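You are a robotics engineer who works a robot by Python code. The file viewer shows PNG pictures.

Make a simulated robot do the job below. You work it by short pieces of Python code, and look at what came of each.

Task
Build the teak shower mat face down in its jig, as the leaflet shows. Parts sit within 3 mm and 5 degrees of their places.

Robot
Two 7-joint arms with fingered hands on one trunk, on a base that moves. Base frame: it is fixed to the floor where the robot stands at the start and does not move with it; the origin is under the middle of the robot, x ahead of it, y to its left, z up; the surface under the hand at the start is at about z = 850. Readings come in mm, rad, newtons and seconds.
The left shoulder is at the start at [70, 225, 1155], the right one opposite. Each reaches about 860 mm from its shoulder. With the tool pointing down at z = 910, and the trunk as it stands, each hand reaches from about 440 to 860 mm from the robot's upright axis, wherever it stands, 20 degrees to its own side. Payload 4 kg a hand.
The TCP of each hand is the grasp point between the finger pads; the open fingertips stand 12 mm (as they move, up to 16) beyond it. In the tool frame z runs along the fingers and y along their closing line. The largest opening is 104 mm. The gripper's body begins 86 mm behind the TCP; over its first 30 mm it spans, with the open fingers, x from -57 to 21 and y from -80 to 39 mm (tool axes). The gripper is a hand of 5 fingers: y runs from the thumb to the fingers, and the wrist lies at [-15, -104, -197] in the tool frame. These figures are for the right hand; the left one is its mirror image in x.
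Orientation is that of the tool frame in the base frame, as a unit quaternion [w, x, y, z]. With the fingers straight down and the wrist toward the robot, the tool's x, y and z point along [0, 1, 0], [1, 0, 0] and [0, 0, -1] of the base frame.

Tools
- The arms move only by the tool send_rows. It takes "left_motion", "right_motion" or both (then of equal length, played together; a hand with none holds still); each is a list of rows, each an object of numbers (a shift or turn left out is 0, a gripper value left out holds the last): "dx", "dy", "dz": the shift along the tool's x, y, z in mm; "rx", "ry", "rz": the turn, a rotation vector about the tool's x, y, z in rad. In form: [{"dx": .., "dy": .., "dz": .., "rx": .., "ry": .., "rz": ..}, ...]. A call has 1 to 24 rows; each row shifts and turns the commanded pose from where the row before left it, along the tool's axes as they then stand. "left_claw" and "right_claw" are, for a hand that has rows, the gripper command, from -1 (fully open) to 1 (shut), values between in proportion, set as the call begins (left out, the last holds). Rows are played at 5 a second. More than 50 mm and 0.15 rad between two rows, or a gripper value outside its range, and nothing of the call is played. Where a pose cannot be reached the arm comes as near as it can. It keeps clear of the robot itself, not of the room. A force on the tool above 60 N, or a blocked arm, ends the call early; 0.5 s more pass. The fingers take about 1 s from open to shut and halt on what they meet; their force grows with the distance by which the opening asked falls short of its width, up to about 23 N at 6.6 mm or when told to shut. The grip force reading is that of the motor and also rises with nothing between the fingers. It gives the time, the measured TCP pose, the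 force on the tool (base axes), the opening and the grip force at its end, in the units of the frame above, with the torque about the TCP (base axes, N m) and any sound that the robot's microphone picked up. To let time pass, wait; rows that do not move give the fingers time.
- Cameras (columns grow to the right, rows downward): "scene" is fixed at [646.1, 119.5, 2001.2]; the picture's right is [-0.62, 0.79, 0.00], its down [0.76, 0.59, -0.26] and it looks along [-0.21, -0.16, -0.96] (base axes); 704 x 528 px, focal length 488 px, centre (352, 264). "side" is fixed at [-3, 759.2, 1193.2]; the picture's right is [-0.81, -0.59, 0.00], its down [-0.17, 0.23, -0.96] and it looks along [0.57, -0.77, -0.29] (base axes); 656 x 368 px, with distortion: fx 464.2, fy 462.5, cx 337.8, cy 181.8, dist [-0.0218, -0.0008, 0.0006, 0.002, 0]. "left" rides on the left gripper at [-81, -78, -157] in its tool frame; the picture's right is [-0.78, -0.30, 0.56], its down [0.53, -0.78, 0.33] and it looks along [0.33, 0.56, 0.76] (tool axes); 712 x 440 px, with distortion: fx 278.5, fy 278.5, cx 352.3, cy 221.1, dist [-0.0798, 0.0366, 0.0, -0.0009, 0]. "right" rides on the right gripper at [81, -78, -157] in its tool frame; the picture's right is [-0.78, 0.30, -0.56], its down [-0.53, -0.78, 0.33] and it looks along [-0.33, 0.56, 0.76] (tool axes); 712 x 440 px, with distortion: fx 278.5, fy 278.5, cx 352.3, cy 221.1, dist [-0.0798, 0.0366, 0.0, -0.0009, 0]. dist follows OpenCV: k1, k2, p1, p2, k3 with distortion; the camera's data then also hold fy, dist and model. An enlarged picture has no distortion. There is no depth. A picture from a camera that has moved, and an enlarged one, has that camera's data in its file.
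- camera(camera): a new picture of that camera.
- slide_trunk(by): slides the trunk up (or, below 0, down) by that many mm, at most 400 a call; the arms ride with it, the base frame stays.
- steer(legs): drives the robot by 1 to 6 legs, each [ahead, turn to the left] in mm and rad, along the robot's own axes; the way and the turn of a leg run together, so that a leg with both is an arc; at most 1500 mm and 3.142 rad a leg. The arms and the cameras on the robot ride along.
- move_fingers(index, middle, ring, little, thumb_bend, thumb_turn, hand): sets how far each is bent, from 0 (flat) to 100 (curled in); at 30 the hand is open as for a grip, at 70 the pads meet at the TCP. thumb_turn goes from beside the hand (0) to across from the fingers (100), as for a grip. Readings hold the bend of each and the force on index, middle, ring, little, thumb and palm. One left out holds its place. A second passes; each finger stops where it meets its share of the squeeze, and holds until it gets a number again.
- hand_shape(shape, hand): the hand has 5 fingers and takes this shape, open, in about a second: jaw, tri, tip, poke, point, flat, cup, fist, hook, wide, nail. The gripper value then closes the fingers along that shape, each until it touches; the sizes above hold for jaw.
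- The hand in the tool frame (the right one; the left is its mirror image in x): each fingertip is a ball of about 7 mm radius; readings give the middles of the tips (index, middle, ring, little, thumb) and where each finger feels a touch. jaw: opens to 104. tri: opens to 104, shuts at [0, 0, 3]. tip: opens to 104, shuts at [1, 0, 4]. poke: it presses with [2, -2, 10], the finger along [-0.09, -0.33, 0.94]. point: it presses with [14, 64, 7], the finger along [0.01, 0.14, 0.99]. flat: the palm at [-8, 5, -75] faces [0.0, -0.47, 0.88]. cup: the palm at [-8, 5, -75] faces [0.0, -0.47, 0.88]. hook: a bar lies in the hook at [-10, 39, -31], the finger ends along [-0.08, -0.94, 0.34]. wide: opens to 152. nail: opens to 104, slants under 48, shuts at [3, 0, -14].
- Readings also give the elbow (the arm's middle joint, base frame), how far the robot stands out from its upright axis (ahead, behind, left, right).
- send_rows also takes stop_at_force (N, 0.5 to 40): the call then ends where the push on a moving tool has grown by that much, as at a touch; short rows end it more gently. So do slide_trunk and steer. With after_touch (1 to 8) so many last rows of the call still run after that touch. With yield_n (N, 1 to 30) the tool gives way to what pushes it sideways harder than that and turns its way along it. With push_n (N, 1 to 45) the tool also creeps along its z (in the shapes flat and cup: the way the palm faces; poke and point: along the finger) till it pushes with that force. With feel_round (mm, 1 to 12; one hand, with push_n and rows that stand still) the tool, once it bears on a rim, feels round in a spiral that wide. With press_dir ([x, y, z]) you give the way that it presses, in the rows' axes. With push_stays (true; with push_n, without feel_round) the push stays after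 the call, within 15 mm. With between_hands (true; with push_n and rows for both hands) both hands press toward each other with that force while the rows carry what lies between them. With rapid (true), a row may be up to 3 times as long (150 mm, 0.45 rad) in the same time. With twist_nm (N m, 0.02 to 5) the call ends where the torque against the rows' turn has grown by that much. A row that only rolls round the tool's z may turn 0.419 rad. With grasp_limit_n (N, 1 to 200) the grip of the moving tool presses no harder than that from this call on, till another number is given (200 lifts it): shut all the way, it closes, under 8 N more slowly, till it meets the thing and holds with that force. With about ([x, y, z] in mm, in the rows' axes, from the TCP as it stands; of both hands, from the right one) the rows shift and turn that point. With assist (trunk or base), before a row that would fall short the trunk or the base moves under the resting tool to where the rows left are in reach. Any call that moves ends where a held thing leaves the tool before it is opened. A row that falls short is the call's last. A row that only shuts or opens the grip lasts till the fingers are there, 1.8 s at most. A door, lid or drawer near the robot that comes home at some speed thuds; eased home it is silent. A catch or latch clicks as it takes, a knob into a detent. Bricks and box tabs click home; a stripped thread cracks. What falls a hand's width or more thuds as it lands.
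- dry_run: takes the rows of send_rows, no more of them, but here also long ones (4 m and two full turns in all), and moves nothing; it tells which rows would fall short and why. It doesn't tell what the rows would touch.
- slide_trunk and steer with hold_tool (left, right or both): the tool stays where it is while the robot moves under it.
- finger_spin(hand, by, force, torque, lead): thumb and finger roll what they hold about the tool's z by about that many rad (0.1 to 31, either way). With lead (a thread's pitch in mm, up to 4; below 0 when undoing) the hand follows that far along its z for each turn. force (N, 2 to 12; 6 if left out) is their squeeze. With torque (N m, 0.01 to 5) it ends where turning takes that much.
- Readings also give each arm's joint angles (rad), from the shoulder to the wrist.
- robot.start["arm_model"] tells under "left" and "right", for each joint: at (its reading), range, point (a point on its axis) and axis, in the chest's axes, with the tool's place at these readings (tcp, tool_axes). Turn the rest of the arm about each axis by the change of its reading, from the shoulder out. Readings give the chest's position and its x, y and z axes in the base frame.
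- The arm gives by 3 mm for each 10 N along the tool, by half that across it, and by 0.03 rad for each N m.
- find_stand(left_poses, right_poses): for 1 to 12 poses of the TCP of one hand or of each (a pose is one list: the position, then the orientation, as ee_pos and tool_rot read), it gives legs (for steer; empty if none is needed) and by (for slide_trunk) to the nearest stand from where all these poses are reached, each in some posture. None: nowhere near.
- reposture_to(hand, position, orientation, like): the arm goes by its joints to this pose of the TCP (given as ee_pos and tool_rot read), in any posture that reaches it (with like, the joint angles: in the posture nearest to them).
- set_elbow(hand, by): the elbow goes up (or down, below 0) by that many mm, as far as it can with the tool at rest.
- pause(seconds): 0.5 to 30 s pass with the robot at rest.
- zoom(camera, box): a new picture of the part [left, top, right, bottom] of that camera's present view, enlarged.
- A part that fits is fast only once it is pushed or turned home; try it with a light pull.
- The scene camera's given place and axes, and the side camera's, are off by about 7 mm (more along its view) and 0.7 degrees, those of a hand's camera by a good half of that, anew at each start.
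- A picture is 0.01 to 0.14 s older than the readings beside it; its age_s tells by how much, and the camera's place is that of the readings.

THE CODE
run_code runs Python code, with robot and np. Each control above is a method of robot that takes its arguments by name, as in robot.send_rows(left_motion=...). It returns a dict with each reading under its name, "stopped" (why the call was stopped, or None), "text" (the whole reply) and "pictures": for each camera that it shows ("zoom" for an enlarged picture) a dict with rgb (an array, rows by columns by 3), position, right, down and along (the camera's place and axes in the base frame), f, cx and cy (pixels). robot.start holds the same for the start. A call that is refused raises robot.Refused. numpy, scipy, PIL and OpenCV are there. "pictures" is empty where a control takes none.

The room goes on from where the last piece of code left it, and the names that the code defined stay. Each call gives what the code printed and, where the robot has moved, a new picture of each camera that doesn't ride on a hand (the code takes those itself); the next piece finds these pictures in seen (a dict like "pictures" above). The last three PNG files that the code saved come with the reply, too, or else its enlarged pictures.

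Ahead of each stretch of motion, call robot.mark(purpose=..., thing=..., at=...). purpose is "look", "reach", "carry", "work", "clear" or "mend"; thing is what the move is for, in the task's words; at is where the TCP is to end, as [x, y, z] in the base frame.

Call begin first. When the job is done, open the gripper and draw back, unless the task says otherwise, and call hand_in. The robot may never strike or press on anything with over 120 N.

Request:
begin()

```text
The code runs in /workdir/runs/start0.
t: 0.0
left_ee_pos: [587.8, 64.7, 1154.5]
left_tool_rot: [0.0, 0.707, 0.707, 0.0]
left_contact_force: [-0.5, 0.3, -0.3]
left_moment: [-0.01, -0.01, -0.03]
left_opening: 103.6
left_gripper_force: 0.0
left_shape: jaw
left_bend: [30.0, 30.0, 30.0, 30.0, 30.0, 97.0]
left_finger forces: [0.0, 0.1, 0.0, 0.0, 0.0, 0.0]
left_fingertips: [[-5.5, 57.5, 2.9], [11.0, 59.1, 4.5], [27.5, 60.0, -0.4], [43.3, 56.8, -19.5], [0.1, -59.5, 2.0]]
left_joint angles: [1.468, 0.225, -0.766, 1.576, 0.75, -2.011, 0.845]
left_elbow: [395.2, 283.3, 1139.2]
right_ee_pos: [417.2, -330.5, 1171.8]
right_tool_rot: [0.0, 0.707, 0.707, -0.001]
right_contact_force: [0.2, -0.2, -0.3]
right_moment: [-0.01, 0.02, 0.01]
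right_opening: 103.7
right_gripper_force: 0.0
right_shape: jaw
right_bend: [30.0, 30.0, 30.0, 30.0, 30.0, 97.0]
right_finger forces: [0.0, 0.0, 0.0, 0.1, 0.1, 0.0]
right_fingertips: [[5.9, 57.5, 3.2], [-10.7, 58.4, 4.4], [-28.0, 59.4, -0.3], [-43.7, 57.0, -18.6], [0.7, -59.0, 2.0]]
right_joint angles: [1.293, 1.14, -0.38, 2.129, 1.429, -2.009, 0.744]
right_elbow: [214.3, -522.3, 1133.8]
trunk travel left (down, up): [-650.0, 290.0]
robot x, y, heading: [-1.5, 1.0, 0.007]
stands out: [664.0, 270.0, 360.0, 602.0]
chest position: [0.7, 1.1, 1155.4]
chest axes: [[1.0, 0.0, -0.0002], [0.0, 1.0, 0.0001], [0.0002, -0.0001, 1.0]]
at 0 s; pictures: scene, side
```

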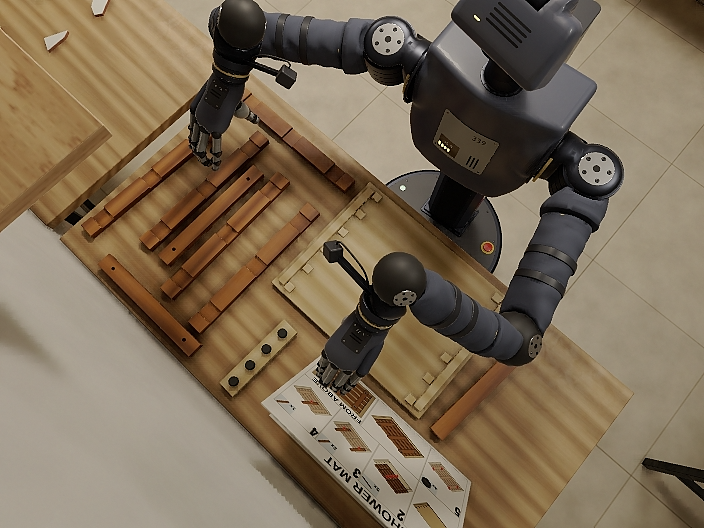

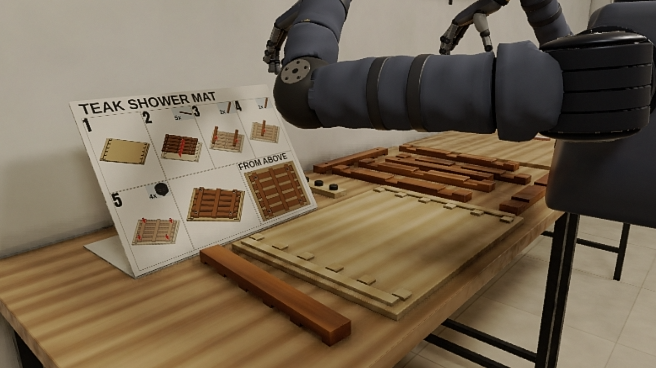

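```python
from PIL import Image
print(robot.start.keys())
def sv(p,name):
    Image.fromarray(np.asarray(p['rgb']).astype('uint8')).save(name)
r=robot.zoom(camera='side',box=[60,80,330,290]); p=r['pictures']['zoom']; print(p['rgb'].shape, {k:v for k,v in p.items() if k!='rgb'}); sv(p,'a.png')
r=robot.zoom(camera='side',box=[130,95,230,175]); sv(r['pictures']['zoom'],'b.png')
r=robot.zoom(camera='side',box=[200,90,300,170]); sv(r['pictures']['zoom'],'c.png')
```

```text
dict_keys(['stopped', 'text', 't', 'left_ee_pos', 'left_tool_rot', 'left_contact_force', 'left_moment', 'left_opening', 'left_gripper_force', 'left_shape', 'left_bend', 'left_finger forces', 'left_fingertips', 'left_joint angles', 'left_elbow', 'right_ee_pos', 'right_tool_rot', 'right_contact_force', 'right_moment', 'right_opening', 'right_gripper_force', 'right_shape', 'right_bend', 'right_finger forces', 'right_fingertips', 'right_joint angles', 'right_elbow', 'trunk travel left (down, up)', 'robot x, y, heading', 'stands out', 'chest position', 'chest axes', 'pictures', 'arm_model'])
(373, 656, 3) {'position': array([  -3. ,  759.2, 1193.2]), 'right': array([-0.8072, -0.5903,  0.    ]), 'down': array([-0.1686,  0.2306, -0.9583]), 'along': array([ 0.5657, -0.7735, -0.2857]), 'f': 812.0, 'cx': 581.0, 'cy': 180.9, 'age_s': 0.028}
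at 0 s; pictures: a.png, b.png, c.png
```

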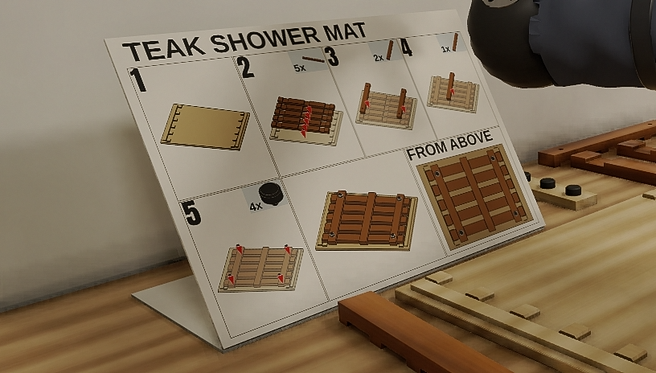

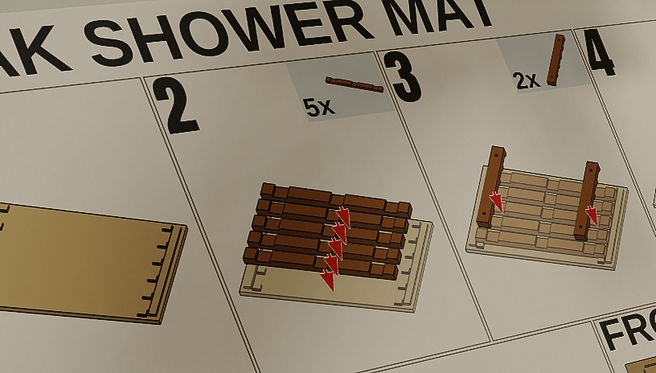

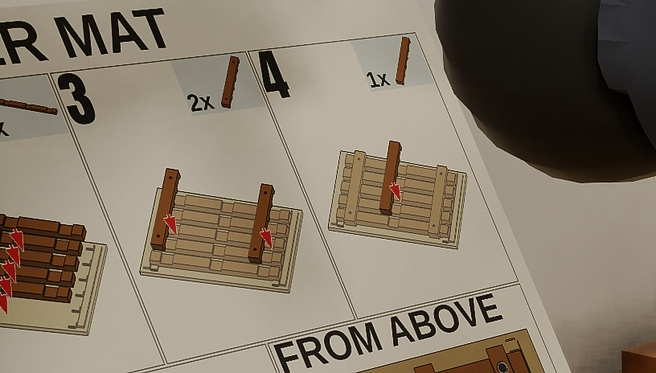

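```python
r=robot.zoom(camera='side',box=[110,175,200,255]); sv(r['pictures']['zoom'],'a.png')
r=robot.zoom(camera='side',box=[175,170,255,235]); sv(r['pictures']['zoom'],'b.png')
r=robot.zoom(camera='side',box=[235,150,320,225]); sv(r['pictures']['zoom'],'c.png')
```

```text
at 0 s; pictures: a.png, b.png, c.png
```

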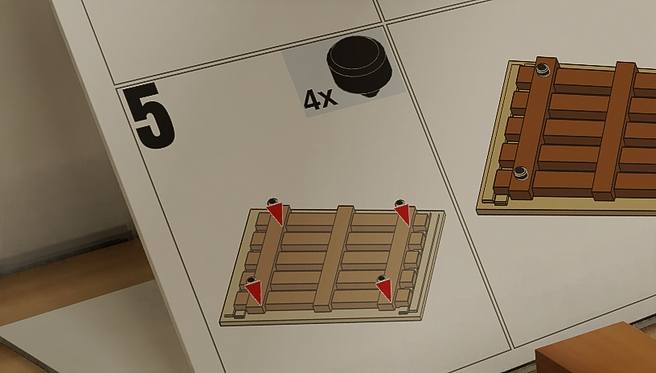

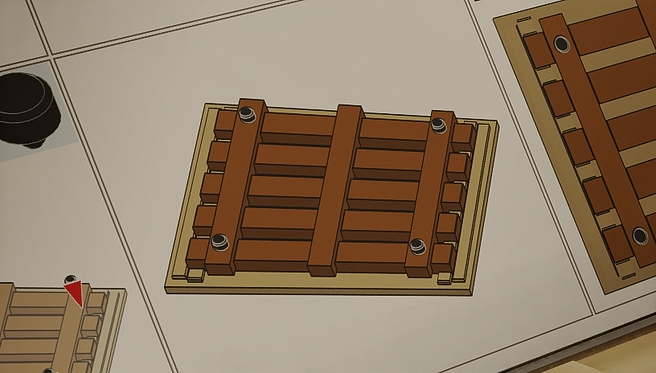

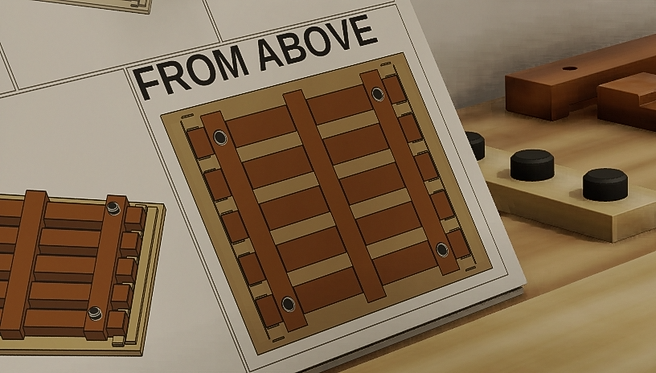

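```python
r=robot.zoom(camera='scene',box=[60,80,380,370]); sv(r['pictures']['zoom'],'a.png')
r=robot.zoom(camera='scene',box=[250,160,550,450]); sv(r['pictures']['zoom'],'b.png')
r=robot.zoom(camera='scene',box=[200,300,330,410]); sv(r['pictures']['zoom'],'c.png')
```

```text
at 0 s; pictures: a.png, b.png, c.png
```

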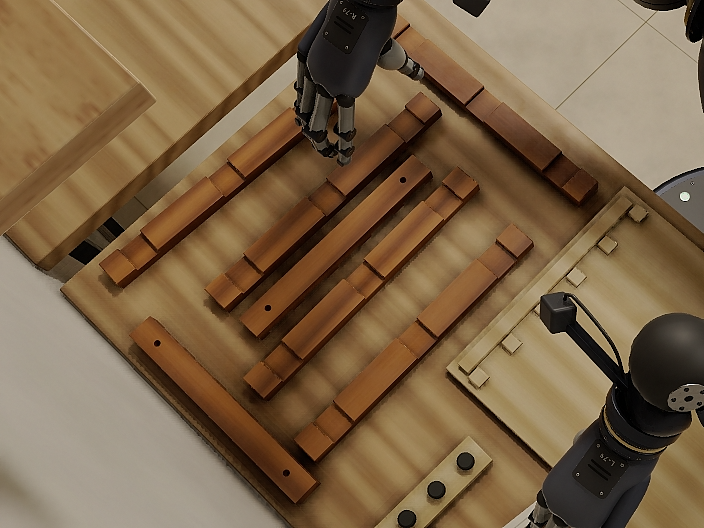

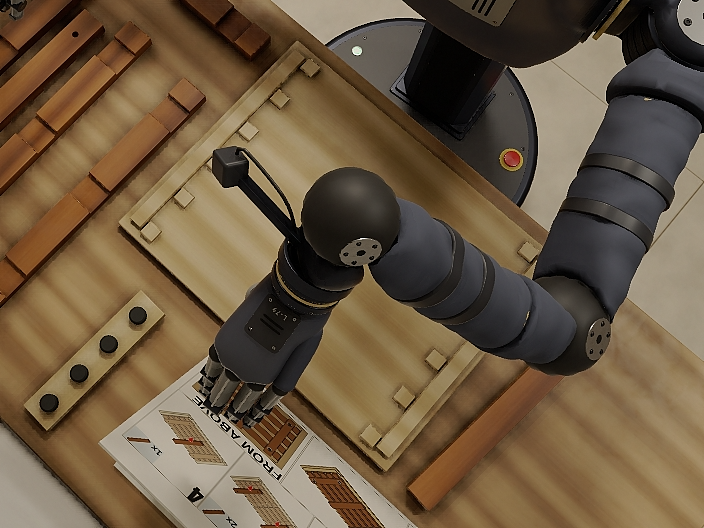

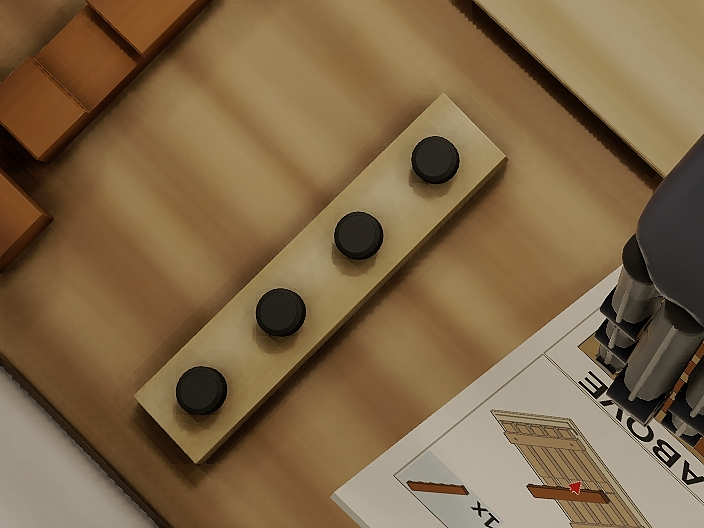

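```python
import cv2, json
from scipy.spatial.transform import Rotation as Rot
def cam(p): return {k:(np.array(v,float) if k in('position','right','down','along') else v) for k,v in p.items() if k!='rgb'}
def proj(p,X):
    X=np.asarray(X,float); d=X-np.asarray(p['position'])
    x=d@np.asarray(p['right']); y=d@np.asarray(p['down']); z=d@np.asarray(p['along'])
    xn,yn=x/z,y/z
    if p.get('dist') is not None:
        k1,k2,p1,p2,k3=p['dist']; r2=xn*xn+yn*yn; f=1+k1*r2+k2*r2*r2+k3*r2**3
        xn,yn=xn*f+2*p1*xn*yn+p2*(r2+2*xn*xn), yn*f+p1*(r2+2*yn*yn)+2*p2*xn*yn
    u=p['f']*xn+p['cx']; v=p.get('fy',p['f'])*yn+p['cy']
    u=np.where(z>0,u,-1e5)
    return np.stack([u,v],-1)
def ray(p,u,v):
    xn=(u-p['cx'])/p['f']; yn=(v-p['cy'])/p.get('fy',p['f'])
    if p.get('dist') is not None:
        q=cv2.undistortPointsIter(np.array([[[xn,yn]]],float),np.eye(3),np.array(p['dist'],float),None,None,(3,50,1e-9))[0,0]; xn,yn=q
    d=np.asarray(p['along'])+xn*np.asarray(p['right'])+yn*np.asarray(p['down'])
    return np.asarray(p['position'],float), d/np.linalg.norm(d)
def hit(p,u,v,z):
    o,d=ray(p,u,v); return o+d*(z-o[2])/d[2]
def tiles(camera,box,n=6,W=None,H=None):
    W0,H0={'scene':(704,528),'side':(656,368),'left':(712,440),'right':(712,440)}[camera]
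    w,h=W0/n,H0/n
    out=[]
    nx=max(1,int(np.ceil((box[2]-box[0])/(w*0.92)))); ny=max(1,int(np.ceil((box[3]-box[1])/(h*0.92))))
    xs=np.linspace(box[0],max(box[0],box[2]-w),nx); ys=np.linspace(box[1],max(box[1],box[3]-h),ny)
    for x in xs:
        for y in ys:
            out.append(robot.zoom(camera=camera,box=[int(x),int(y),int(min(W0,x+w)),int(min(H0,y+h))])['pictures']['zoom'])
    return out
def ortho(ps,xr,yr,z,s=1.0,grid=50):
    # picture: up = +x, left = +y
    H=int((xr[1]-xr[0])*s); W=int((yr[1]-yr[0])*s)
    xs=xr[1]-(np.arange(H)+.5)/s; ys=yr[1]-(np.arange(W)+.5)/s
    X=np.stack([np.repeat(xs[:,None],W,1),np.repeat(ys[None],H,0),np.full((H,W),float(z))],-1)
    out=np.zeros((H,W,3),np.uint8); best=np.zeros((H,W))
    for p in ps:
        uv=proj(p,X).astype('float32'); h,w=p['rgb'].shape[:2]
        m=np.minimum(np.minimum(uv[...,0],w-1-uv[...,0]),np.minimum(uv[...,1],h-1-uv[...,1]))
        im=cv2.remap(np.ascontiguousarray(p['rgb']).astype('uint8'),uv[...,0],uv[...,1],cv2.INTER_LINEAR)
        k=m>best; out[k]=im[k]; best[k]=m[k]
    if grid:
        for x in np.arange(np.ceil(xr[0]/grid)*grid,xr[1],grid):
            r=int((xr[1]-x)*s); cv2.line(out,(0,r),(12,r),(0,255,255),1); cv2.putText(out,'%d'%x,(14,r+4),0,0.4,(0,255,255),1)
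            for y in np.arange(np.ceil(yr[0]/grid)*grid,yr[1],grid):
                c=int((yr[1]-y)*s); cv2.drawMarker(out,(c,r),(0,255,255),cv2.MARKER_CROSS,5,1)
        for y in np.arange(np.ceil(yr[0]/grid)*grid,yr[1],grid):
            c=int((yr[1]-y)*s); cv2.line(out,(c,0),(c,12),(0,255,255),1); cv2.putText(out,'%d'%y,(c-14,24),0,0.4,(0,255,255),1)
    return out
def svi(im,n): Image.fromarray(im).save(n)
import time; t0=time.time()
T0=tiles('scene',[50,70,560,470],n=5)
print(len(T0),time.time()-t0, cam(T0[0]))
svi(ortho(T0,(150,850),(-750,500),850,1.1),'a.png')
print(cam(robot.start['pictures']['scene']),cam(robot.start['pictures']['side']))
print(robot.start['arm_model'])
```

```text
20 16.30290722846985 {'position': array([ 646.1,  119.5, 2001.2]), 'right': array([-0.6162,  0.7876,  0.    ]), 'down': array([ 0.7596,  0.5944, -0.2639]), 'along': array([-0.2079, -0.1626, -0.9645]), 'f': 2455.1, 'cx': 1518.6, 'cy': 975.5, 'age_s': 0.036}
{'position': array([ 646.1,  119.5, 2001.2]), 'right': array([-0.6162,  0.7876,  0.    ]), 'down': array([ 0.7596,  0.5944, -0.2639]), 'along': array([-0.2079, -0.1626, -0.9645]), 'f': 488.2, 'cx': 352.0, 'cy': 264.0, 'age_s': 0.036} {'position': array([  -3. ,  759.2, 1193.2]), 'right': array([-0.8072, -0.5903,  0.    ]), 'down': array([-0.1686,  0.2306, -0.9583]), 'along': array([ 0.5657, -0.7735, -0.2857]), 'f': 464.2, 'cx': 337.8, 'cy': 181.8, 'fy': 462.5, 'dist': array([-0.0218, -0.0008,  0.0006,  0.002 ,  0.    ]), 'model': 'radial', 'age_s': 0.028}
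{'left': {'at': [1.46747, 0.2255, -0.76637, 1.57551, 0.75084, -2.0101, 0.84509], 'range': [[-1.15192, 2.96706], [-0.40143, 2.56563], [-2.56563, 2.56563], [0.03491, 2.51327], [-2.86234, 2.86234], [-2.00713, 2.00713], [-3.00197, 3.00197]], 'point': [[69.8, 155.1, 0.1], [69.8, 225.1, 0.1], [165.8, 247.3, -9.9], [394.3, 285.4, -19.1], [435.9, 222.7, 48.5], [483.1, 80.0, 196.4], [516.2, 80.0, 152.4]], 'axis': [[0.0, -1.0, 0.0001], [0.103, 0.0001, 0.9947], [-0.9695, -0.2236, 0.1004], [0.0888, -0.7023, -0.7063], [-0.2239, 0.6769, -0.7012], [-0.5972, -0.6639, -0.4501], [-0.6018, -0.0001, 0.7986]], 'slides': [False, False, False, False, False, False, False], 'tcp': [587.6, 65.0, -0.9], 'tool_axes': [[-0.0002, 1.0, -0.0001], [1.0, 0.0002, 0.0], [0.0, -0.0001, -1.0]]}, 'right': {'at': [1.29364, 1.14005, -0.37978, 2.12843, 1.42995, -2.00905, 0.74351], 'range': [[-1.15192, 2.96706], [-0.40143, 2.56563], [-2.56563, 2.56563], [0.03491, 2.51327], [-2.86234, 2.86234], [-2.00713, 2.00713], [-3.00197, 3.00197]], 'point': [[69.8, -154.9, 0.1], [69.8, -224.9, 0.1], [109.5, -314.8, -11.2], [213.9, -521.6, -21.5], [254.4, -474.6, 58.5], [312.9, -345.6, 214.5], [346.0, -345.6, 170.5]], 'axis': [[0.0, -1.0, 0.0001], [-0.2735, -0.0001, -0.9619], [0.4017, -0.9087, -0.1141], [-0.7104, -0.3878, 0.5874], [0.2778, 0.6123, 0.7402], [0.5405, -0.7366, 0.4065], [0.6011, 0.0001, -0.7991]], 'slides': [False, False, False, False, False, False, False], 'tcp': [417.2, -330.5, 17.2], 'tool_axes': [[0.0006, 1.0, 0.0006], [1.0, -0.0006, -0.0008], [-0.0008, 0.0006, -1.0]]}}
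at 0 s; pictures: a.png
```

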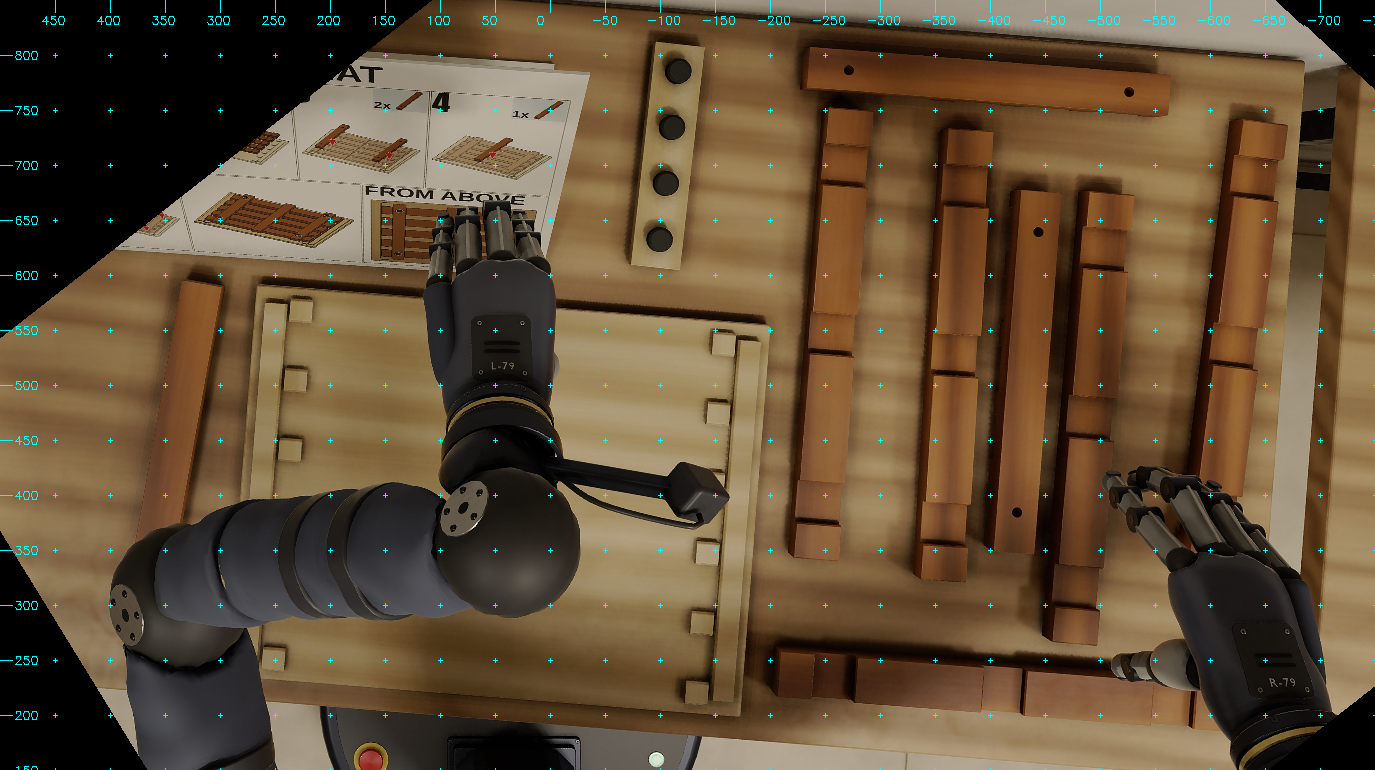

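```python
L0=robot.camera(camera='left')['pictures']['left']; R0=robot.camera(camera='right')['pictures']['right']
print(cam(L0),cam(R0))
sv(L0,'a.png'); sv(R0,'b.png')
r=robot.zoom(camera='side',box=[290,120,560,260]); sv(r['pictures']['zoom'],'c.png')
```

```text
{'position': array([ 510.9,  -15.7, 1310. ]), 'right': array([-0.2949, -0.7762, -0.5573]), 'down': array([-0.7784,  0.5334, -0.3311]), 'along': array([ 0.5543,  0.3362, -0.7615]), 'f': 278.5, 'cx': 352.3, 'cy': 221.1, 'fy': 278.5, 'dist': array([-0.0798,  0.0366,  0.    , -0.0009,  0.    ]), 'model': 'radial', 'age_s': 0.022} {'position': array([ 340. , -250. , 1327.5]), 'right': array([ 0.2963, -0.7766,  0.556 ]), 'down': array([-0.7774, -0.5343, -0.3319]), 'along': array([ 0.5549, -0.334 , -0.762 ]), 'f': 278.5, 'cx': 352.3, 'cy': 221.1, 'fy': 278.5, 'dist': array([-0.0798,  0.0366,  0.    , -0.0009,  0.    ]), 'model': 'radial', 'age_s': 0.052}
at 0 s; pictures: a.png, b.png, c.png
```

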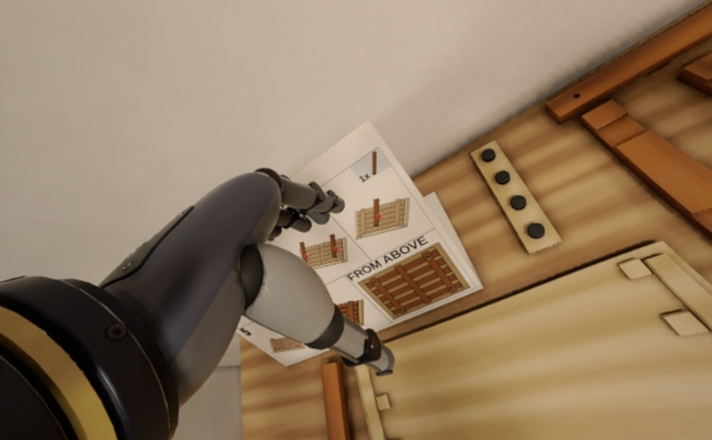

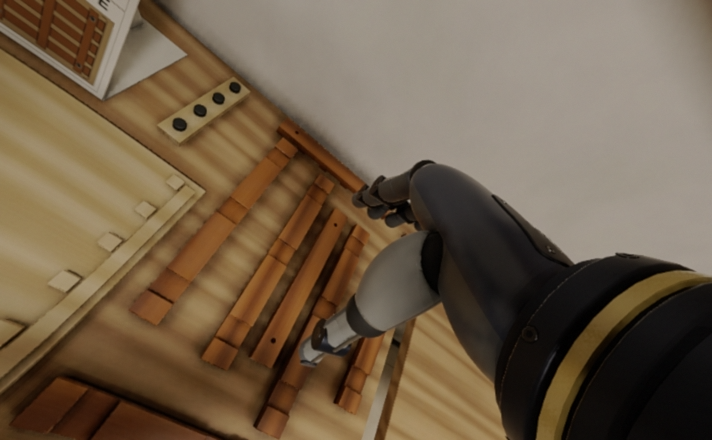

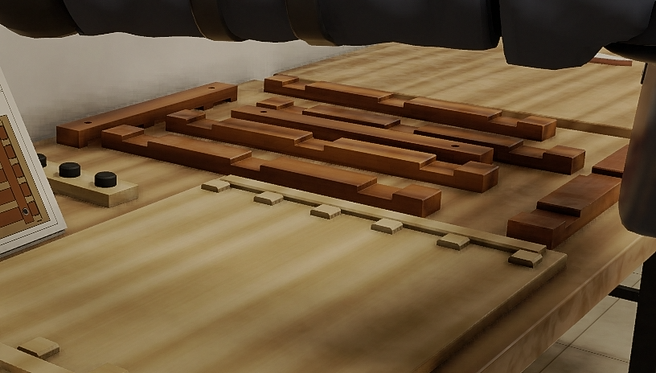

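```python
r=robot.zoom(camera='side',box=[190,225,370,355]); sv(r['pictures']['zoom'],'a.png')
r=robot.zoom(camera='side',box=[320,260,430,340]); sv(r['pictures']['zoom'],'b.png')
r=robot.zoom(camera='side',box=[300,135,410,200]); sv(r['pictures']['zoom'],'c.png')
```

```text
at 0 s; pictures: a.png, b.png, c.png
```

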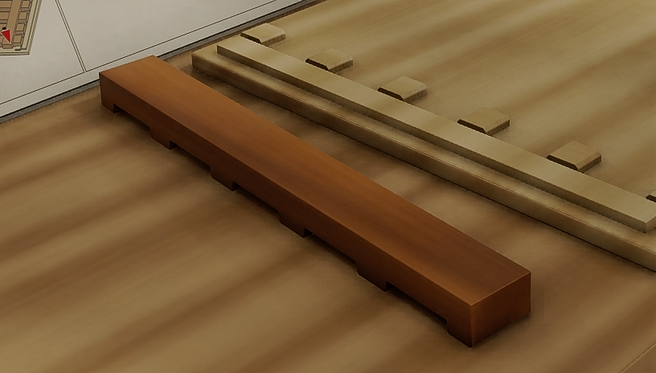

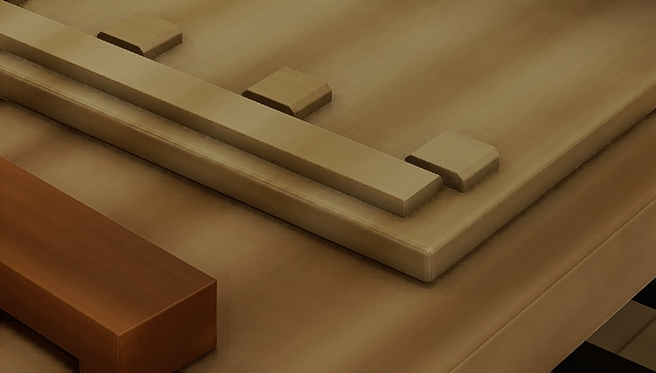

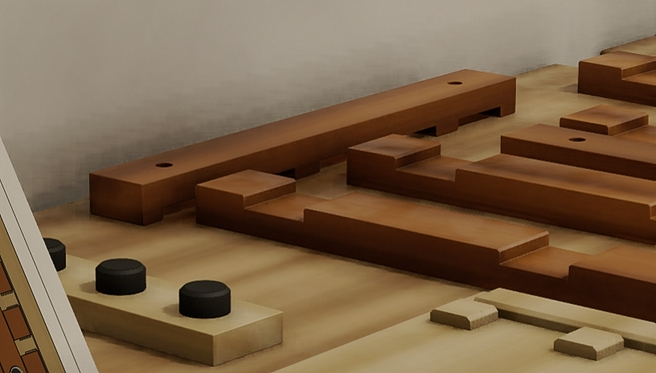

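```python
import os; print(os.cpu_count())
t0=time.time()
S0=tiles('side',[190,130,560,355],n=4)
TL0=tiles('left',[400,0,712,440],n=3)
TR0=tiles('right',[0,40,440,440],n=3)
print(len(S0),len(TL0),len(TR0),time.time()-t0)
svi(ortho(T0,(200,830),(-700,-190),872,2.0),'a.png')
svi(ortho(TR0,(200,830),(-700,-190),872,2.0),'b.png')
r=robot.zoom(camera='side',box=[145,175,185,205]); sv(r['pictures']['zoom'],'c.png')
```

```text
2
9 8 9 22.042840242385864
at 0 s; pictures: a.png, b.png, c.png
```

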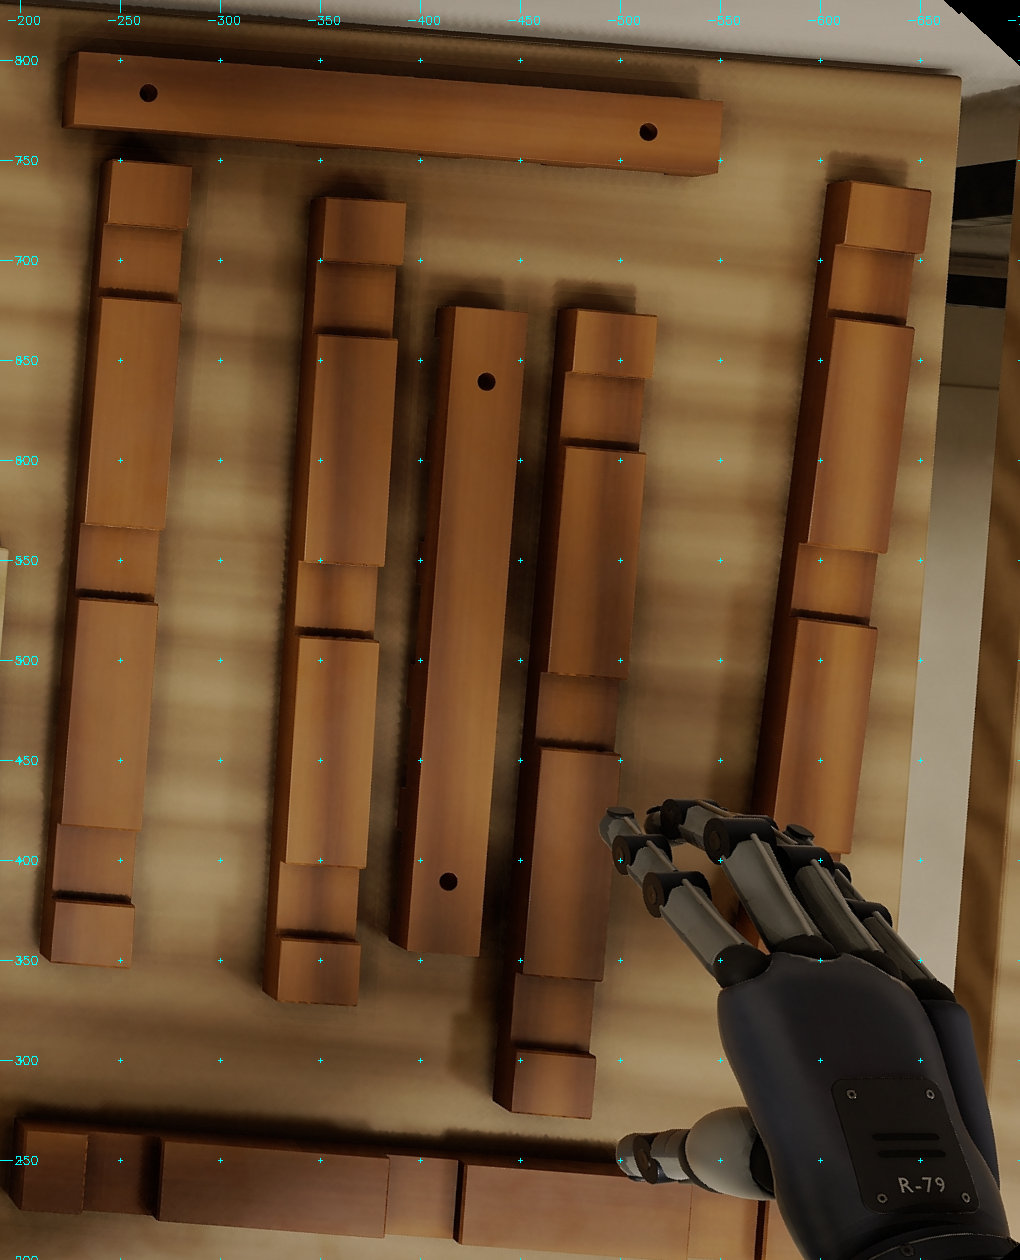

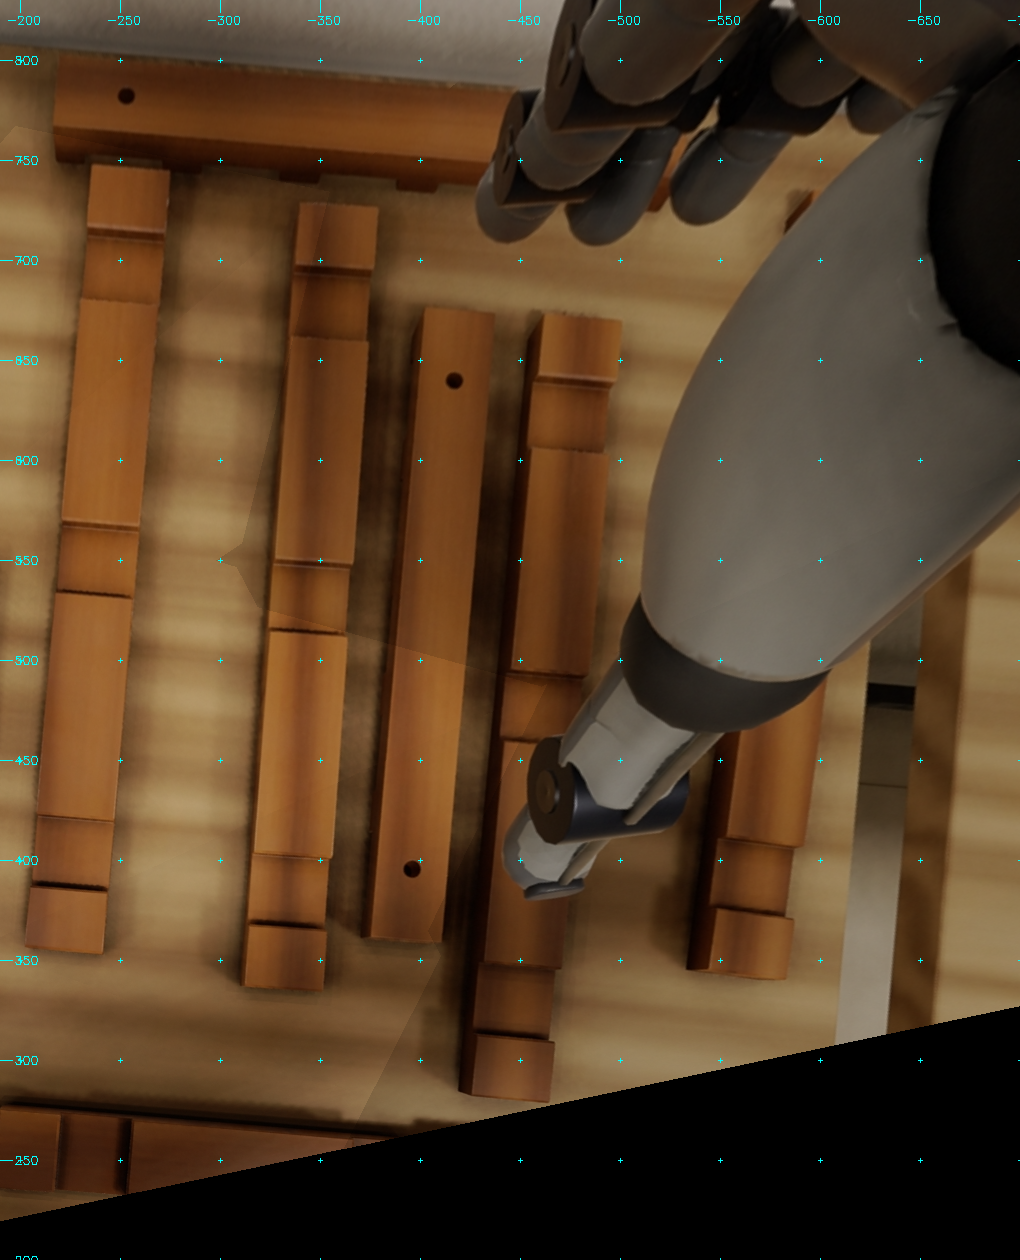

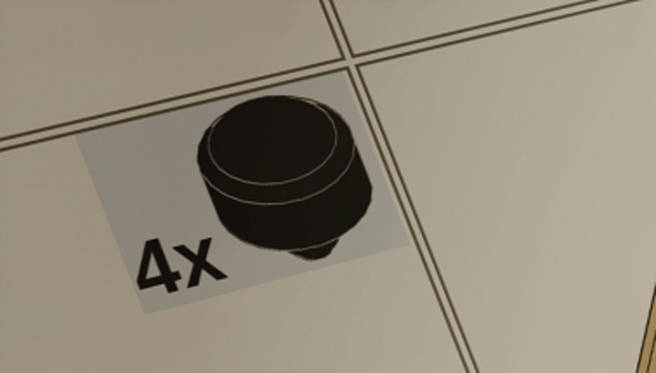

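```python
for ps,c in((T0,'scene'),(S0,'side'),(TL0,'left'),(TR0,'right')):
    for p in ps: p['cam']=c
ims=[ortho(ps,(500,830),(-330,-50),868,2.2) for ps in (T0,S0,TL0,TR0)]
svi(np.vstack([np.hstack(ims[:2]),np.hstack(ims[2:])]),'a.png')
ims=[ortho(ps,(190,600),(-215,-90),868,2.8) for ps in (T0,S0,TL0,TR0)]
svi(np.hstack(ims),'b.png')
ims=[ortho(ps,(220,620),(190,400),868,2.8) for ps in (T0,S0)]
svi(np.hstack(ims),'c.png')
```

```text
at 0 s; pictures: a.png, b.png, c.png
```

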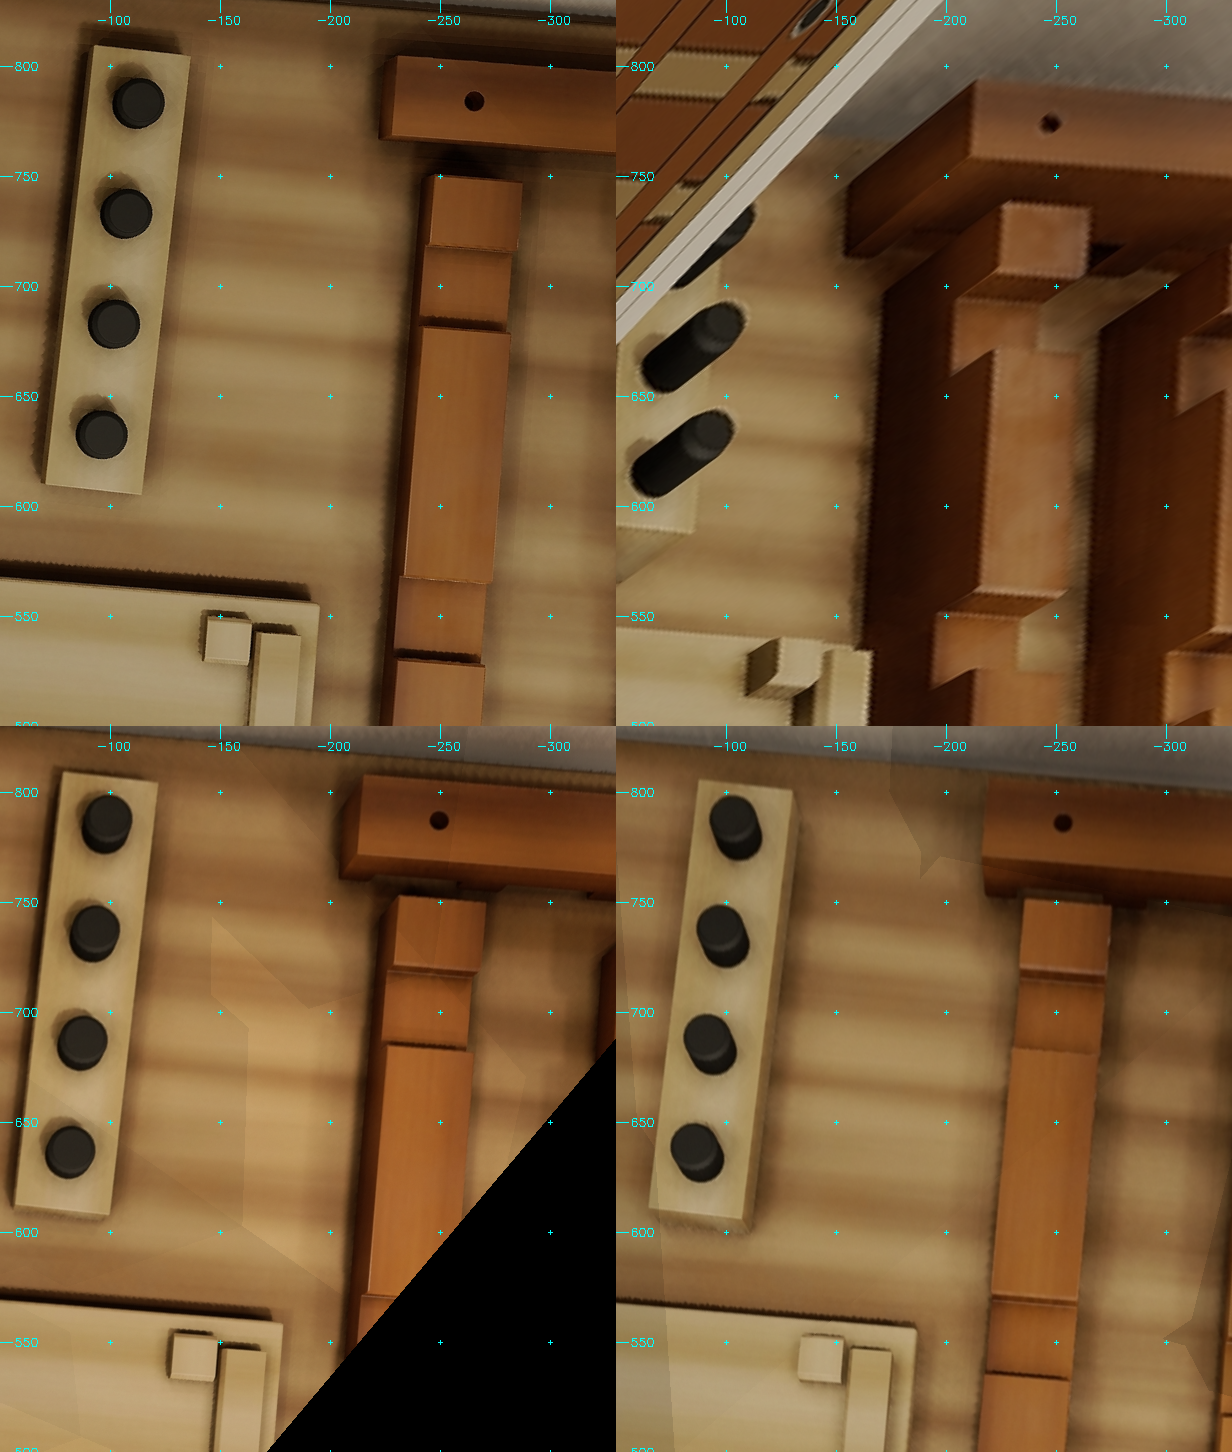

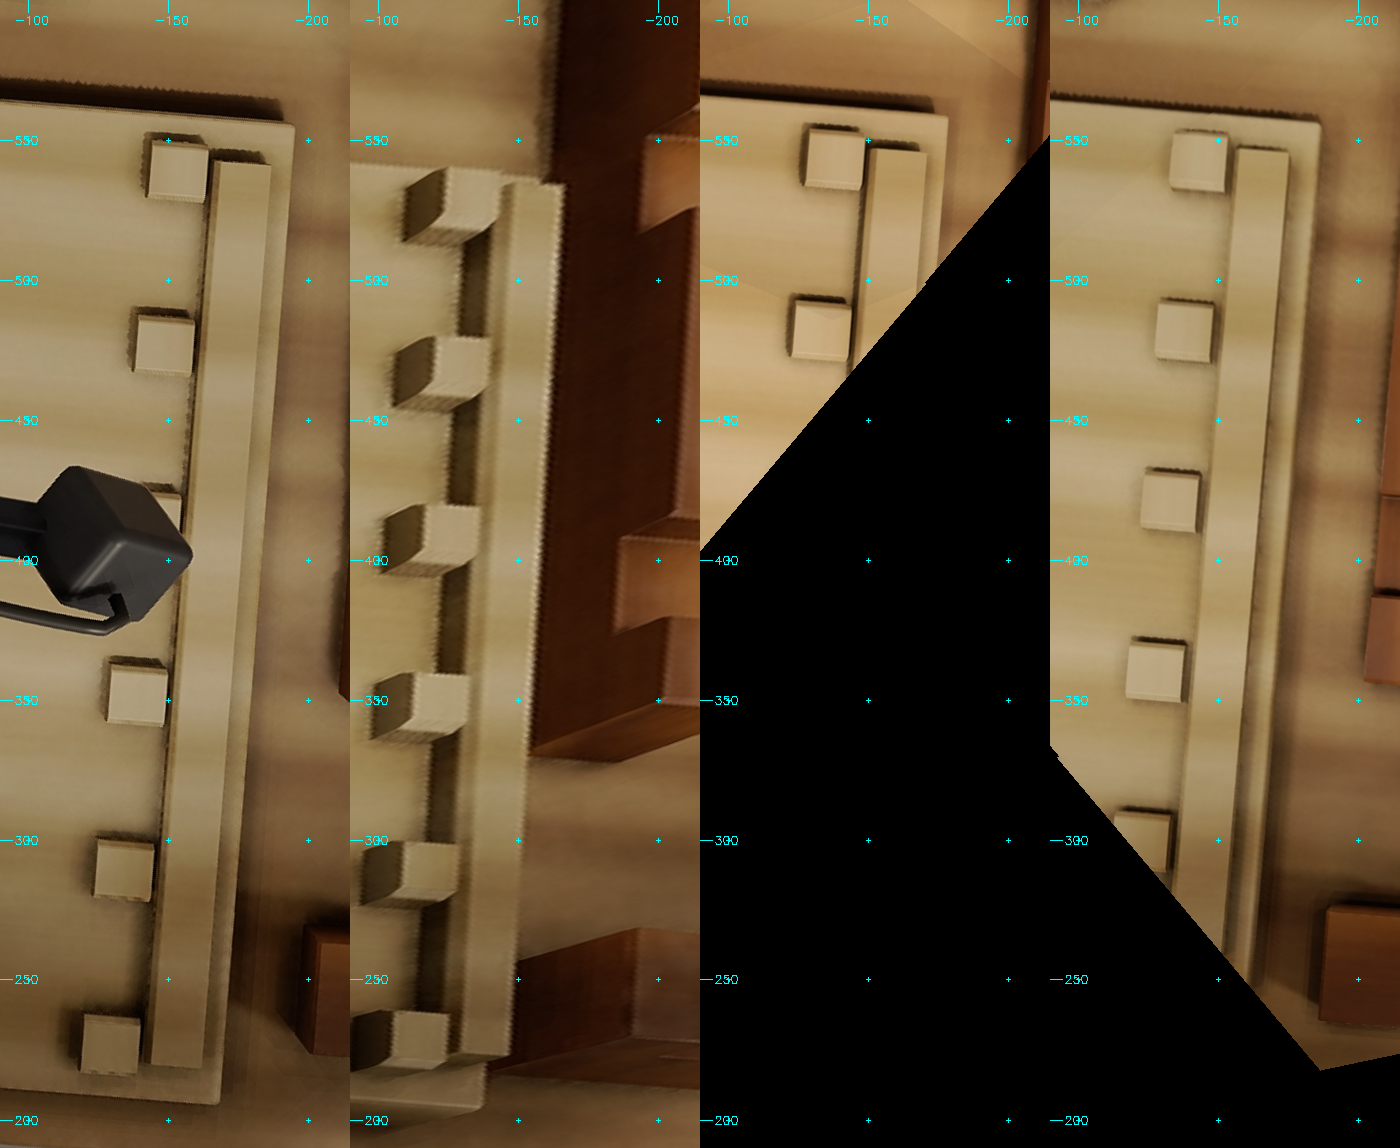

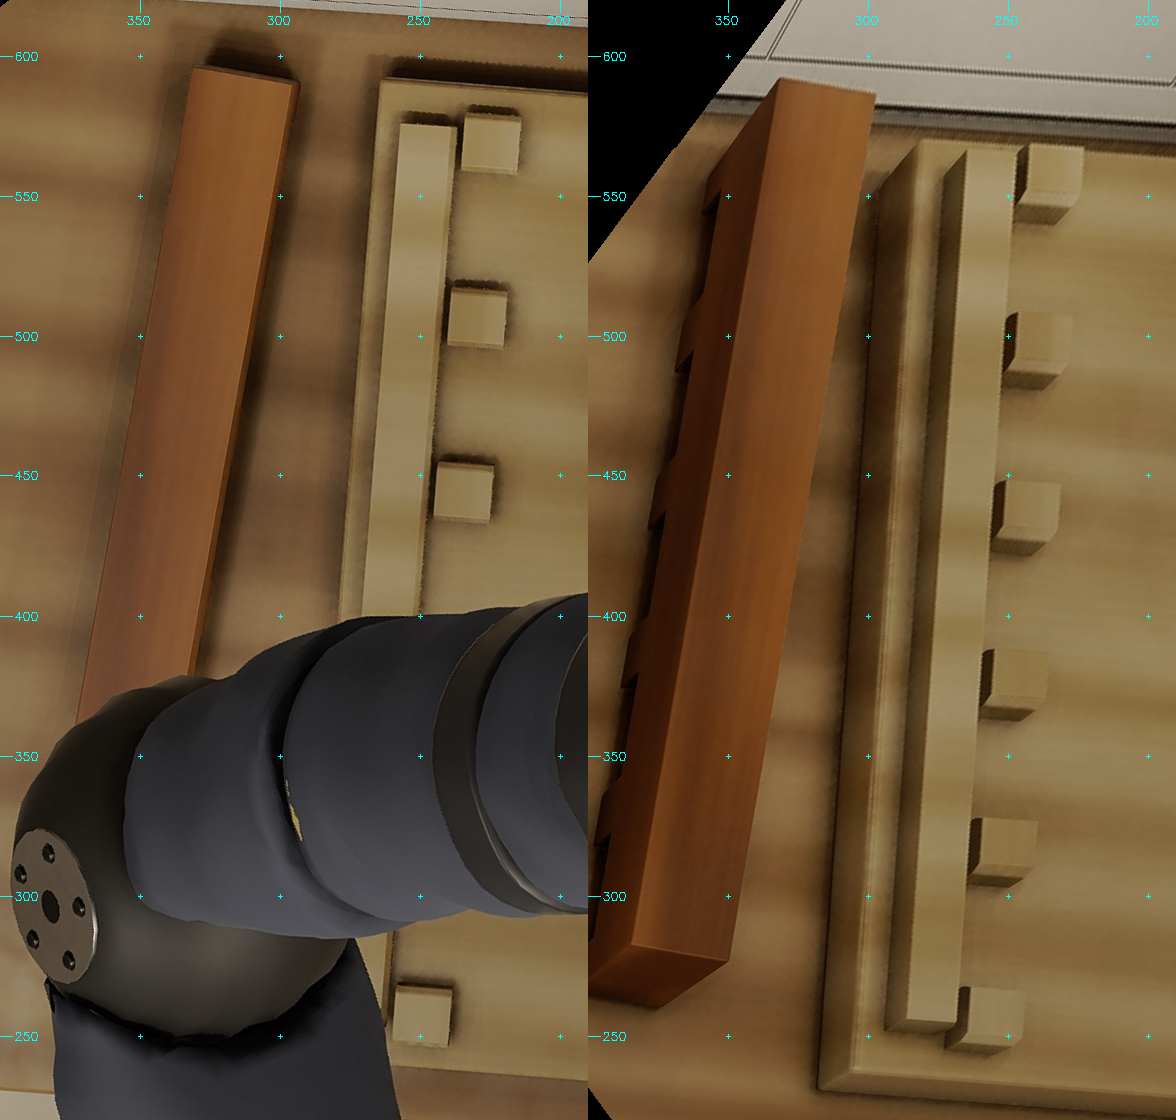

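```python
from scipy.optimize import least_squares
NOM={'scene':cam(T0[0]),'side':cam(S0[0]),'left':cam(TL0[0]),'right':cam(TR0[0])}
def Rm(p):
    M=np.stack([p['right'],p['down'],p['along']],1); U,_,V=np.linalg.svd(M); return U@V
for ps in (T0,S0,TL0,TR0): print(max(np.abs(Rm(p)-Rm(ps[0])).max() for p in ps), max(np.abs(p['position']-ps[0]['position']).max() for p in ps))
obs=[]
def pk(name,c,u,v,z,s,top,left):
    X=np.array([top-v/s,left-u/s,z]); d=Rm(NOM[c]).T@(X-NOM[c]['position']); obs.append((name,c,d/np.linalg.norm(d),X))
offA={'scene':(0,0),'side':(616,0),'left':(0,726),'right':(616,726)}
A={'hA1':dict(scene=(474,101),side=(1050,123),left=(439,820),right=(1063,823)),
'bFR':dict(scene=(319,604),left=(283,1324),right=(917,1329)),
'sFR':dict(scene=(301,635),side=(872,650),left=(266,1351),right=(892,1352)),
's1FR':dict(scene=(522,183),side=(1090,208),left=(487,902),right=(1111,905)),
'hoFR':dict(scene=(190,56),left=(158,783),right=(793,790)),
'hoNR':dict(scene=(141,495),left=(109,1216),right=(751,1217))}
for n,d in A.items():
    for c,(u,v) in d.items(): pk(n,c,u-offA[c][0],v-offA[c][1],868,2.2,830,-50)
for n,d in {'sNR':dict(scene=(202,1067),side=(160,1056)),'bNR':dict(scene=(218,1104),side=(133,1107))}.items():
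    for c,(u,v) in d.items(): pk(n,c,u,v,868,2.8,600,-90)
for n,d in {'r3FL':dict(scene=(193,68),side=(191,78)),'r3FR':dict(scene=(294,84),side=(288,94)),'sFL':dict(scene=(401,124),side=(379,150)),'bFL':dict(scene=(382,80),side=(333,141))}.items():
    for c,(u,v) in d.items(): pk(n,c,u,v,868,2.8,620,400)
for n,d in {'hB1':dict(scene=(486,381),right=(454,380)),'hB2':dict(scene=(448,881),right=(412,869)),'s1NR':dict(scene=(131,967),right=(103,953)),'s3NR':dict(scene=(591,1118),right=(549,1101)),'s2NR':dict(scene=(357,1005),right=(323,991))}.items():
    for c,(u,v) in d.items(): pk(n,c,u,v,872,2,830,-190)
names=sorted({o[0] for o in obs}); cams=['scene','side','left','right']
zg={'hA1':0,'hB1':0,'hB2':0,'r3FL':0,'r3FR':0,'s1FR':1,'s1NR':1,'s2NR':1,'s3NR':1,'bFR':2,'bNR':2,'bFL':2,'sFR':3,'sNR':3,'sFL':3,'hoFR':4,'hoNR':4}
sig={'scene':[4,4,7,.007,.007,.007],'side':[4,4,7,.007,.007,.007],'left':[2.2,2.2,3.5,.004,.004,.004],'right':[2.2,2.2,3.5,.004,.004,.004]}
def res(x):
    r=[]
    for n,c,d,_ in obs:
        dl=x[6*cams.index(c):][:6]*sig[c]; R=Rm(NOM[c]); o=NOM[c]['position']+R@dl[:3]; R2=R@Rot.from_rotvec(dl[3:]).as_matrix()
        i=names.index(n); X=np.array([*x[29+2*i:31+2*i],x[24+zg[n]]]); v=X-o; dd=R2@d
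        r+=list((v-dd*(v@dd))/0.4)
    return np.r_[r,x[:24]]
x0=np.r_[np.zeros(24),[870]*5,np.concatenate([[o for o in obs if o[0]==n][0][3][:2] for n in names])]
s=least_squares(res,x0); x=s.x
print(s.cost); print(x[:24].reshape(4,6).round(2)); print(x[24:29])
for i,n in enumerate(names): print(n,x[29+2*i:31+2*i].round(1))
C=np.linalg.inv(s.jac.T@s.jac); print(np.sqrt(np.diag(C))[24:35])
D0={c:x[6*i:6*i+6]*sig[c] for i,c in enumerate(cams)}
```

```text
0.0 0.0
0.0 0.0
0.0 0.0
0.0 0.0
40.88566831923255
[[-0.3   0.6   1.88 -0.91  1.09 -0.02]
 [-1.35 -0.44 -1.3   0.39  0.08  0.78]
 [ 1.26  0.09 -0.18 -0.59  0.55  0.02]
 [ 0.26 -0.36 -1.44  0.2  -1.02 -1.57]]
[872.68991409 871.44259029 862.96253796 869.25344411 863.51126879]
bFL [592.2 271.9]
bFR [ 556.  -182.6]
bNR [ 210.1 -154.9]
hA1 [ 780.9 -248.8]
hB1 [ 639.  -414.4]
hB2 [ 393.2 -395.2]
hoFR [ 803.1 -124.6]
hoNR [ 605.8 -103.6]
r3FL [597.2 337.3]
r3FR [591.6 302. ]
s1FR [ 744.7 -270.8]
s1NR [ 350.2 -240. ]
s2NR [ 331.7 -351.1]
s3NR [ 276.5 -465.7]
sFL [577.1 264.5]
sFR [ 542.8 -172.5]
sNR [ 225.1 -147.9]
[2.88626638 2.936455   2.91002413 2.88759967 3.01934519 2.1225475
 2.46944345 2.05863293 1.98376638 2.14825803 1.96544843]
at 0 s; pictures: none, as the robot has not moved
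```

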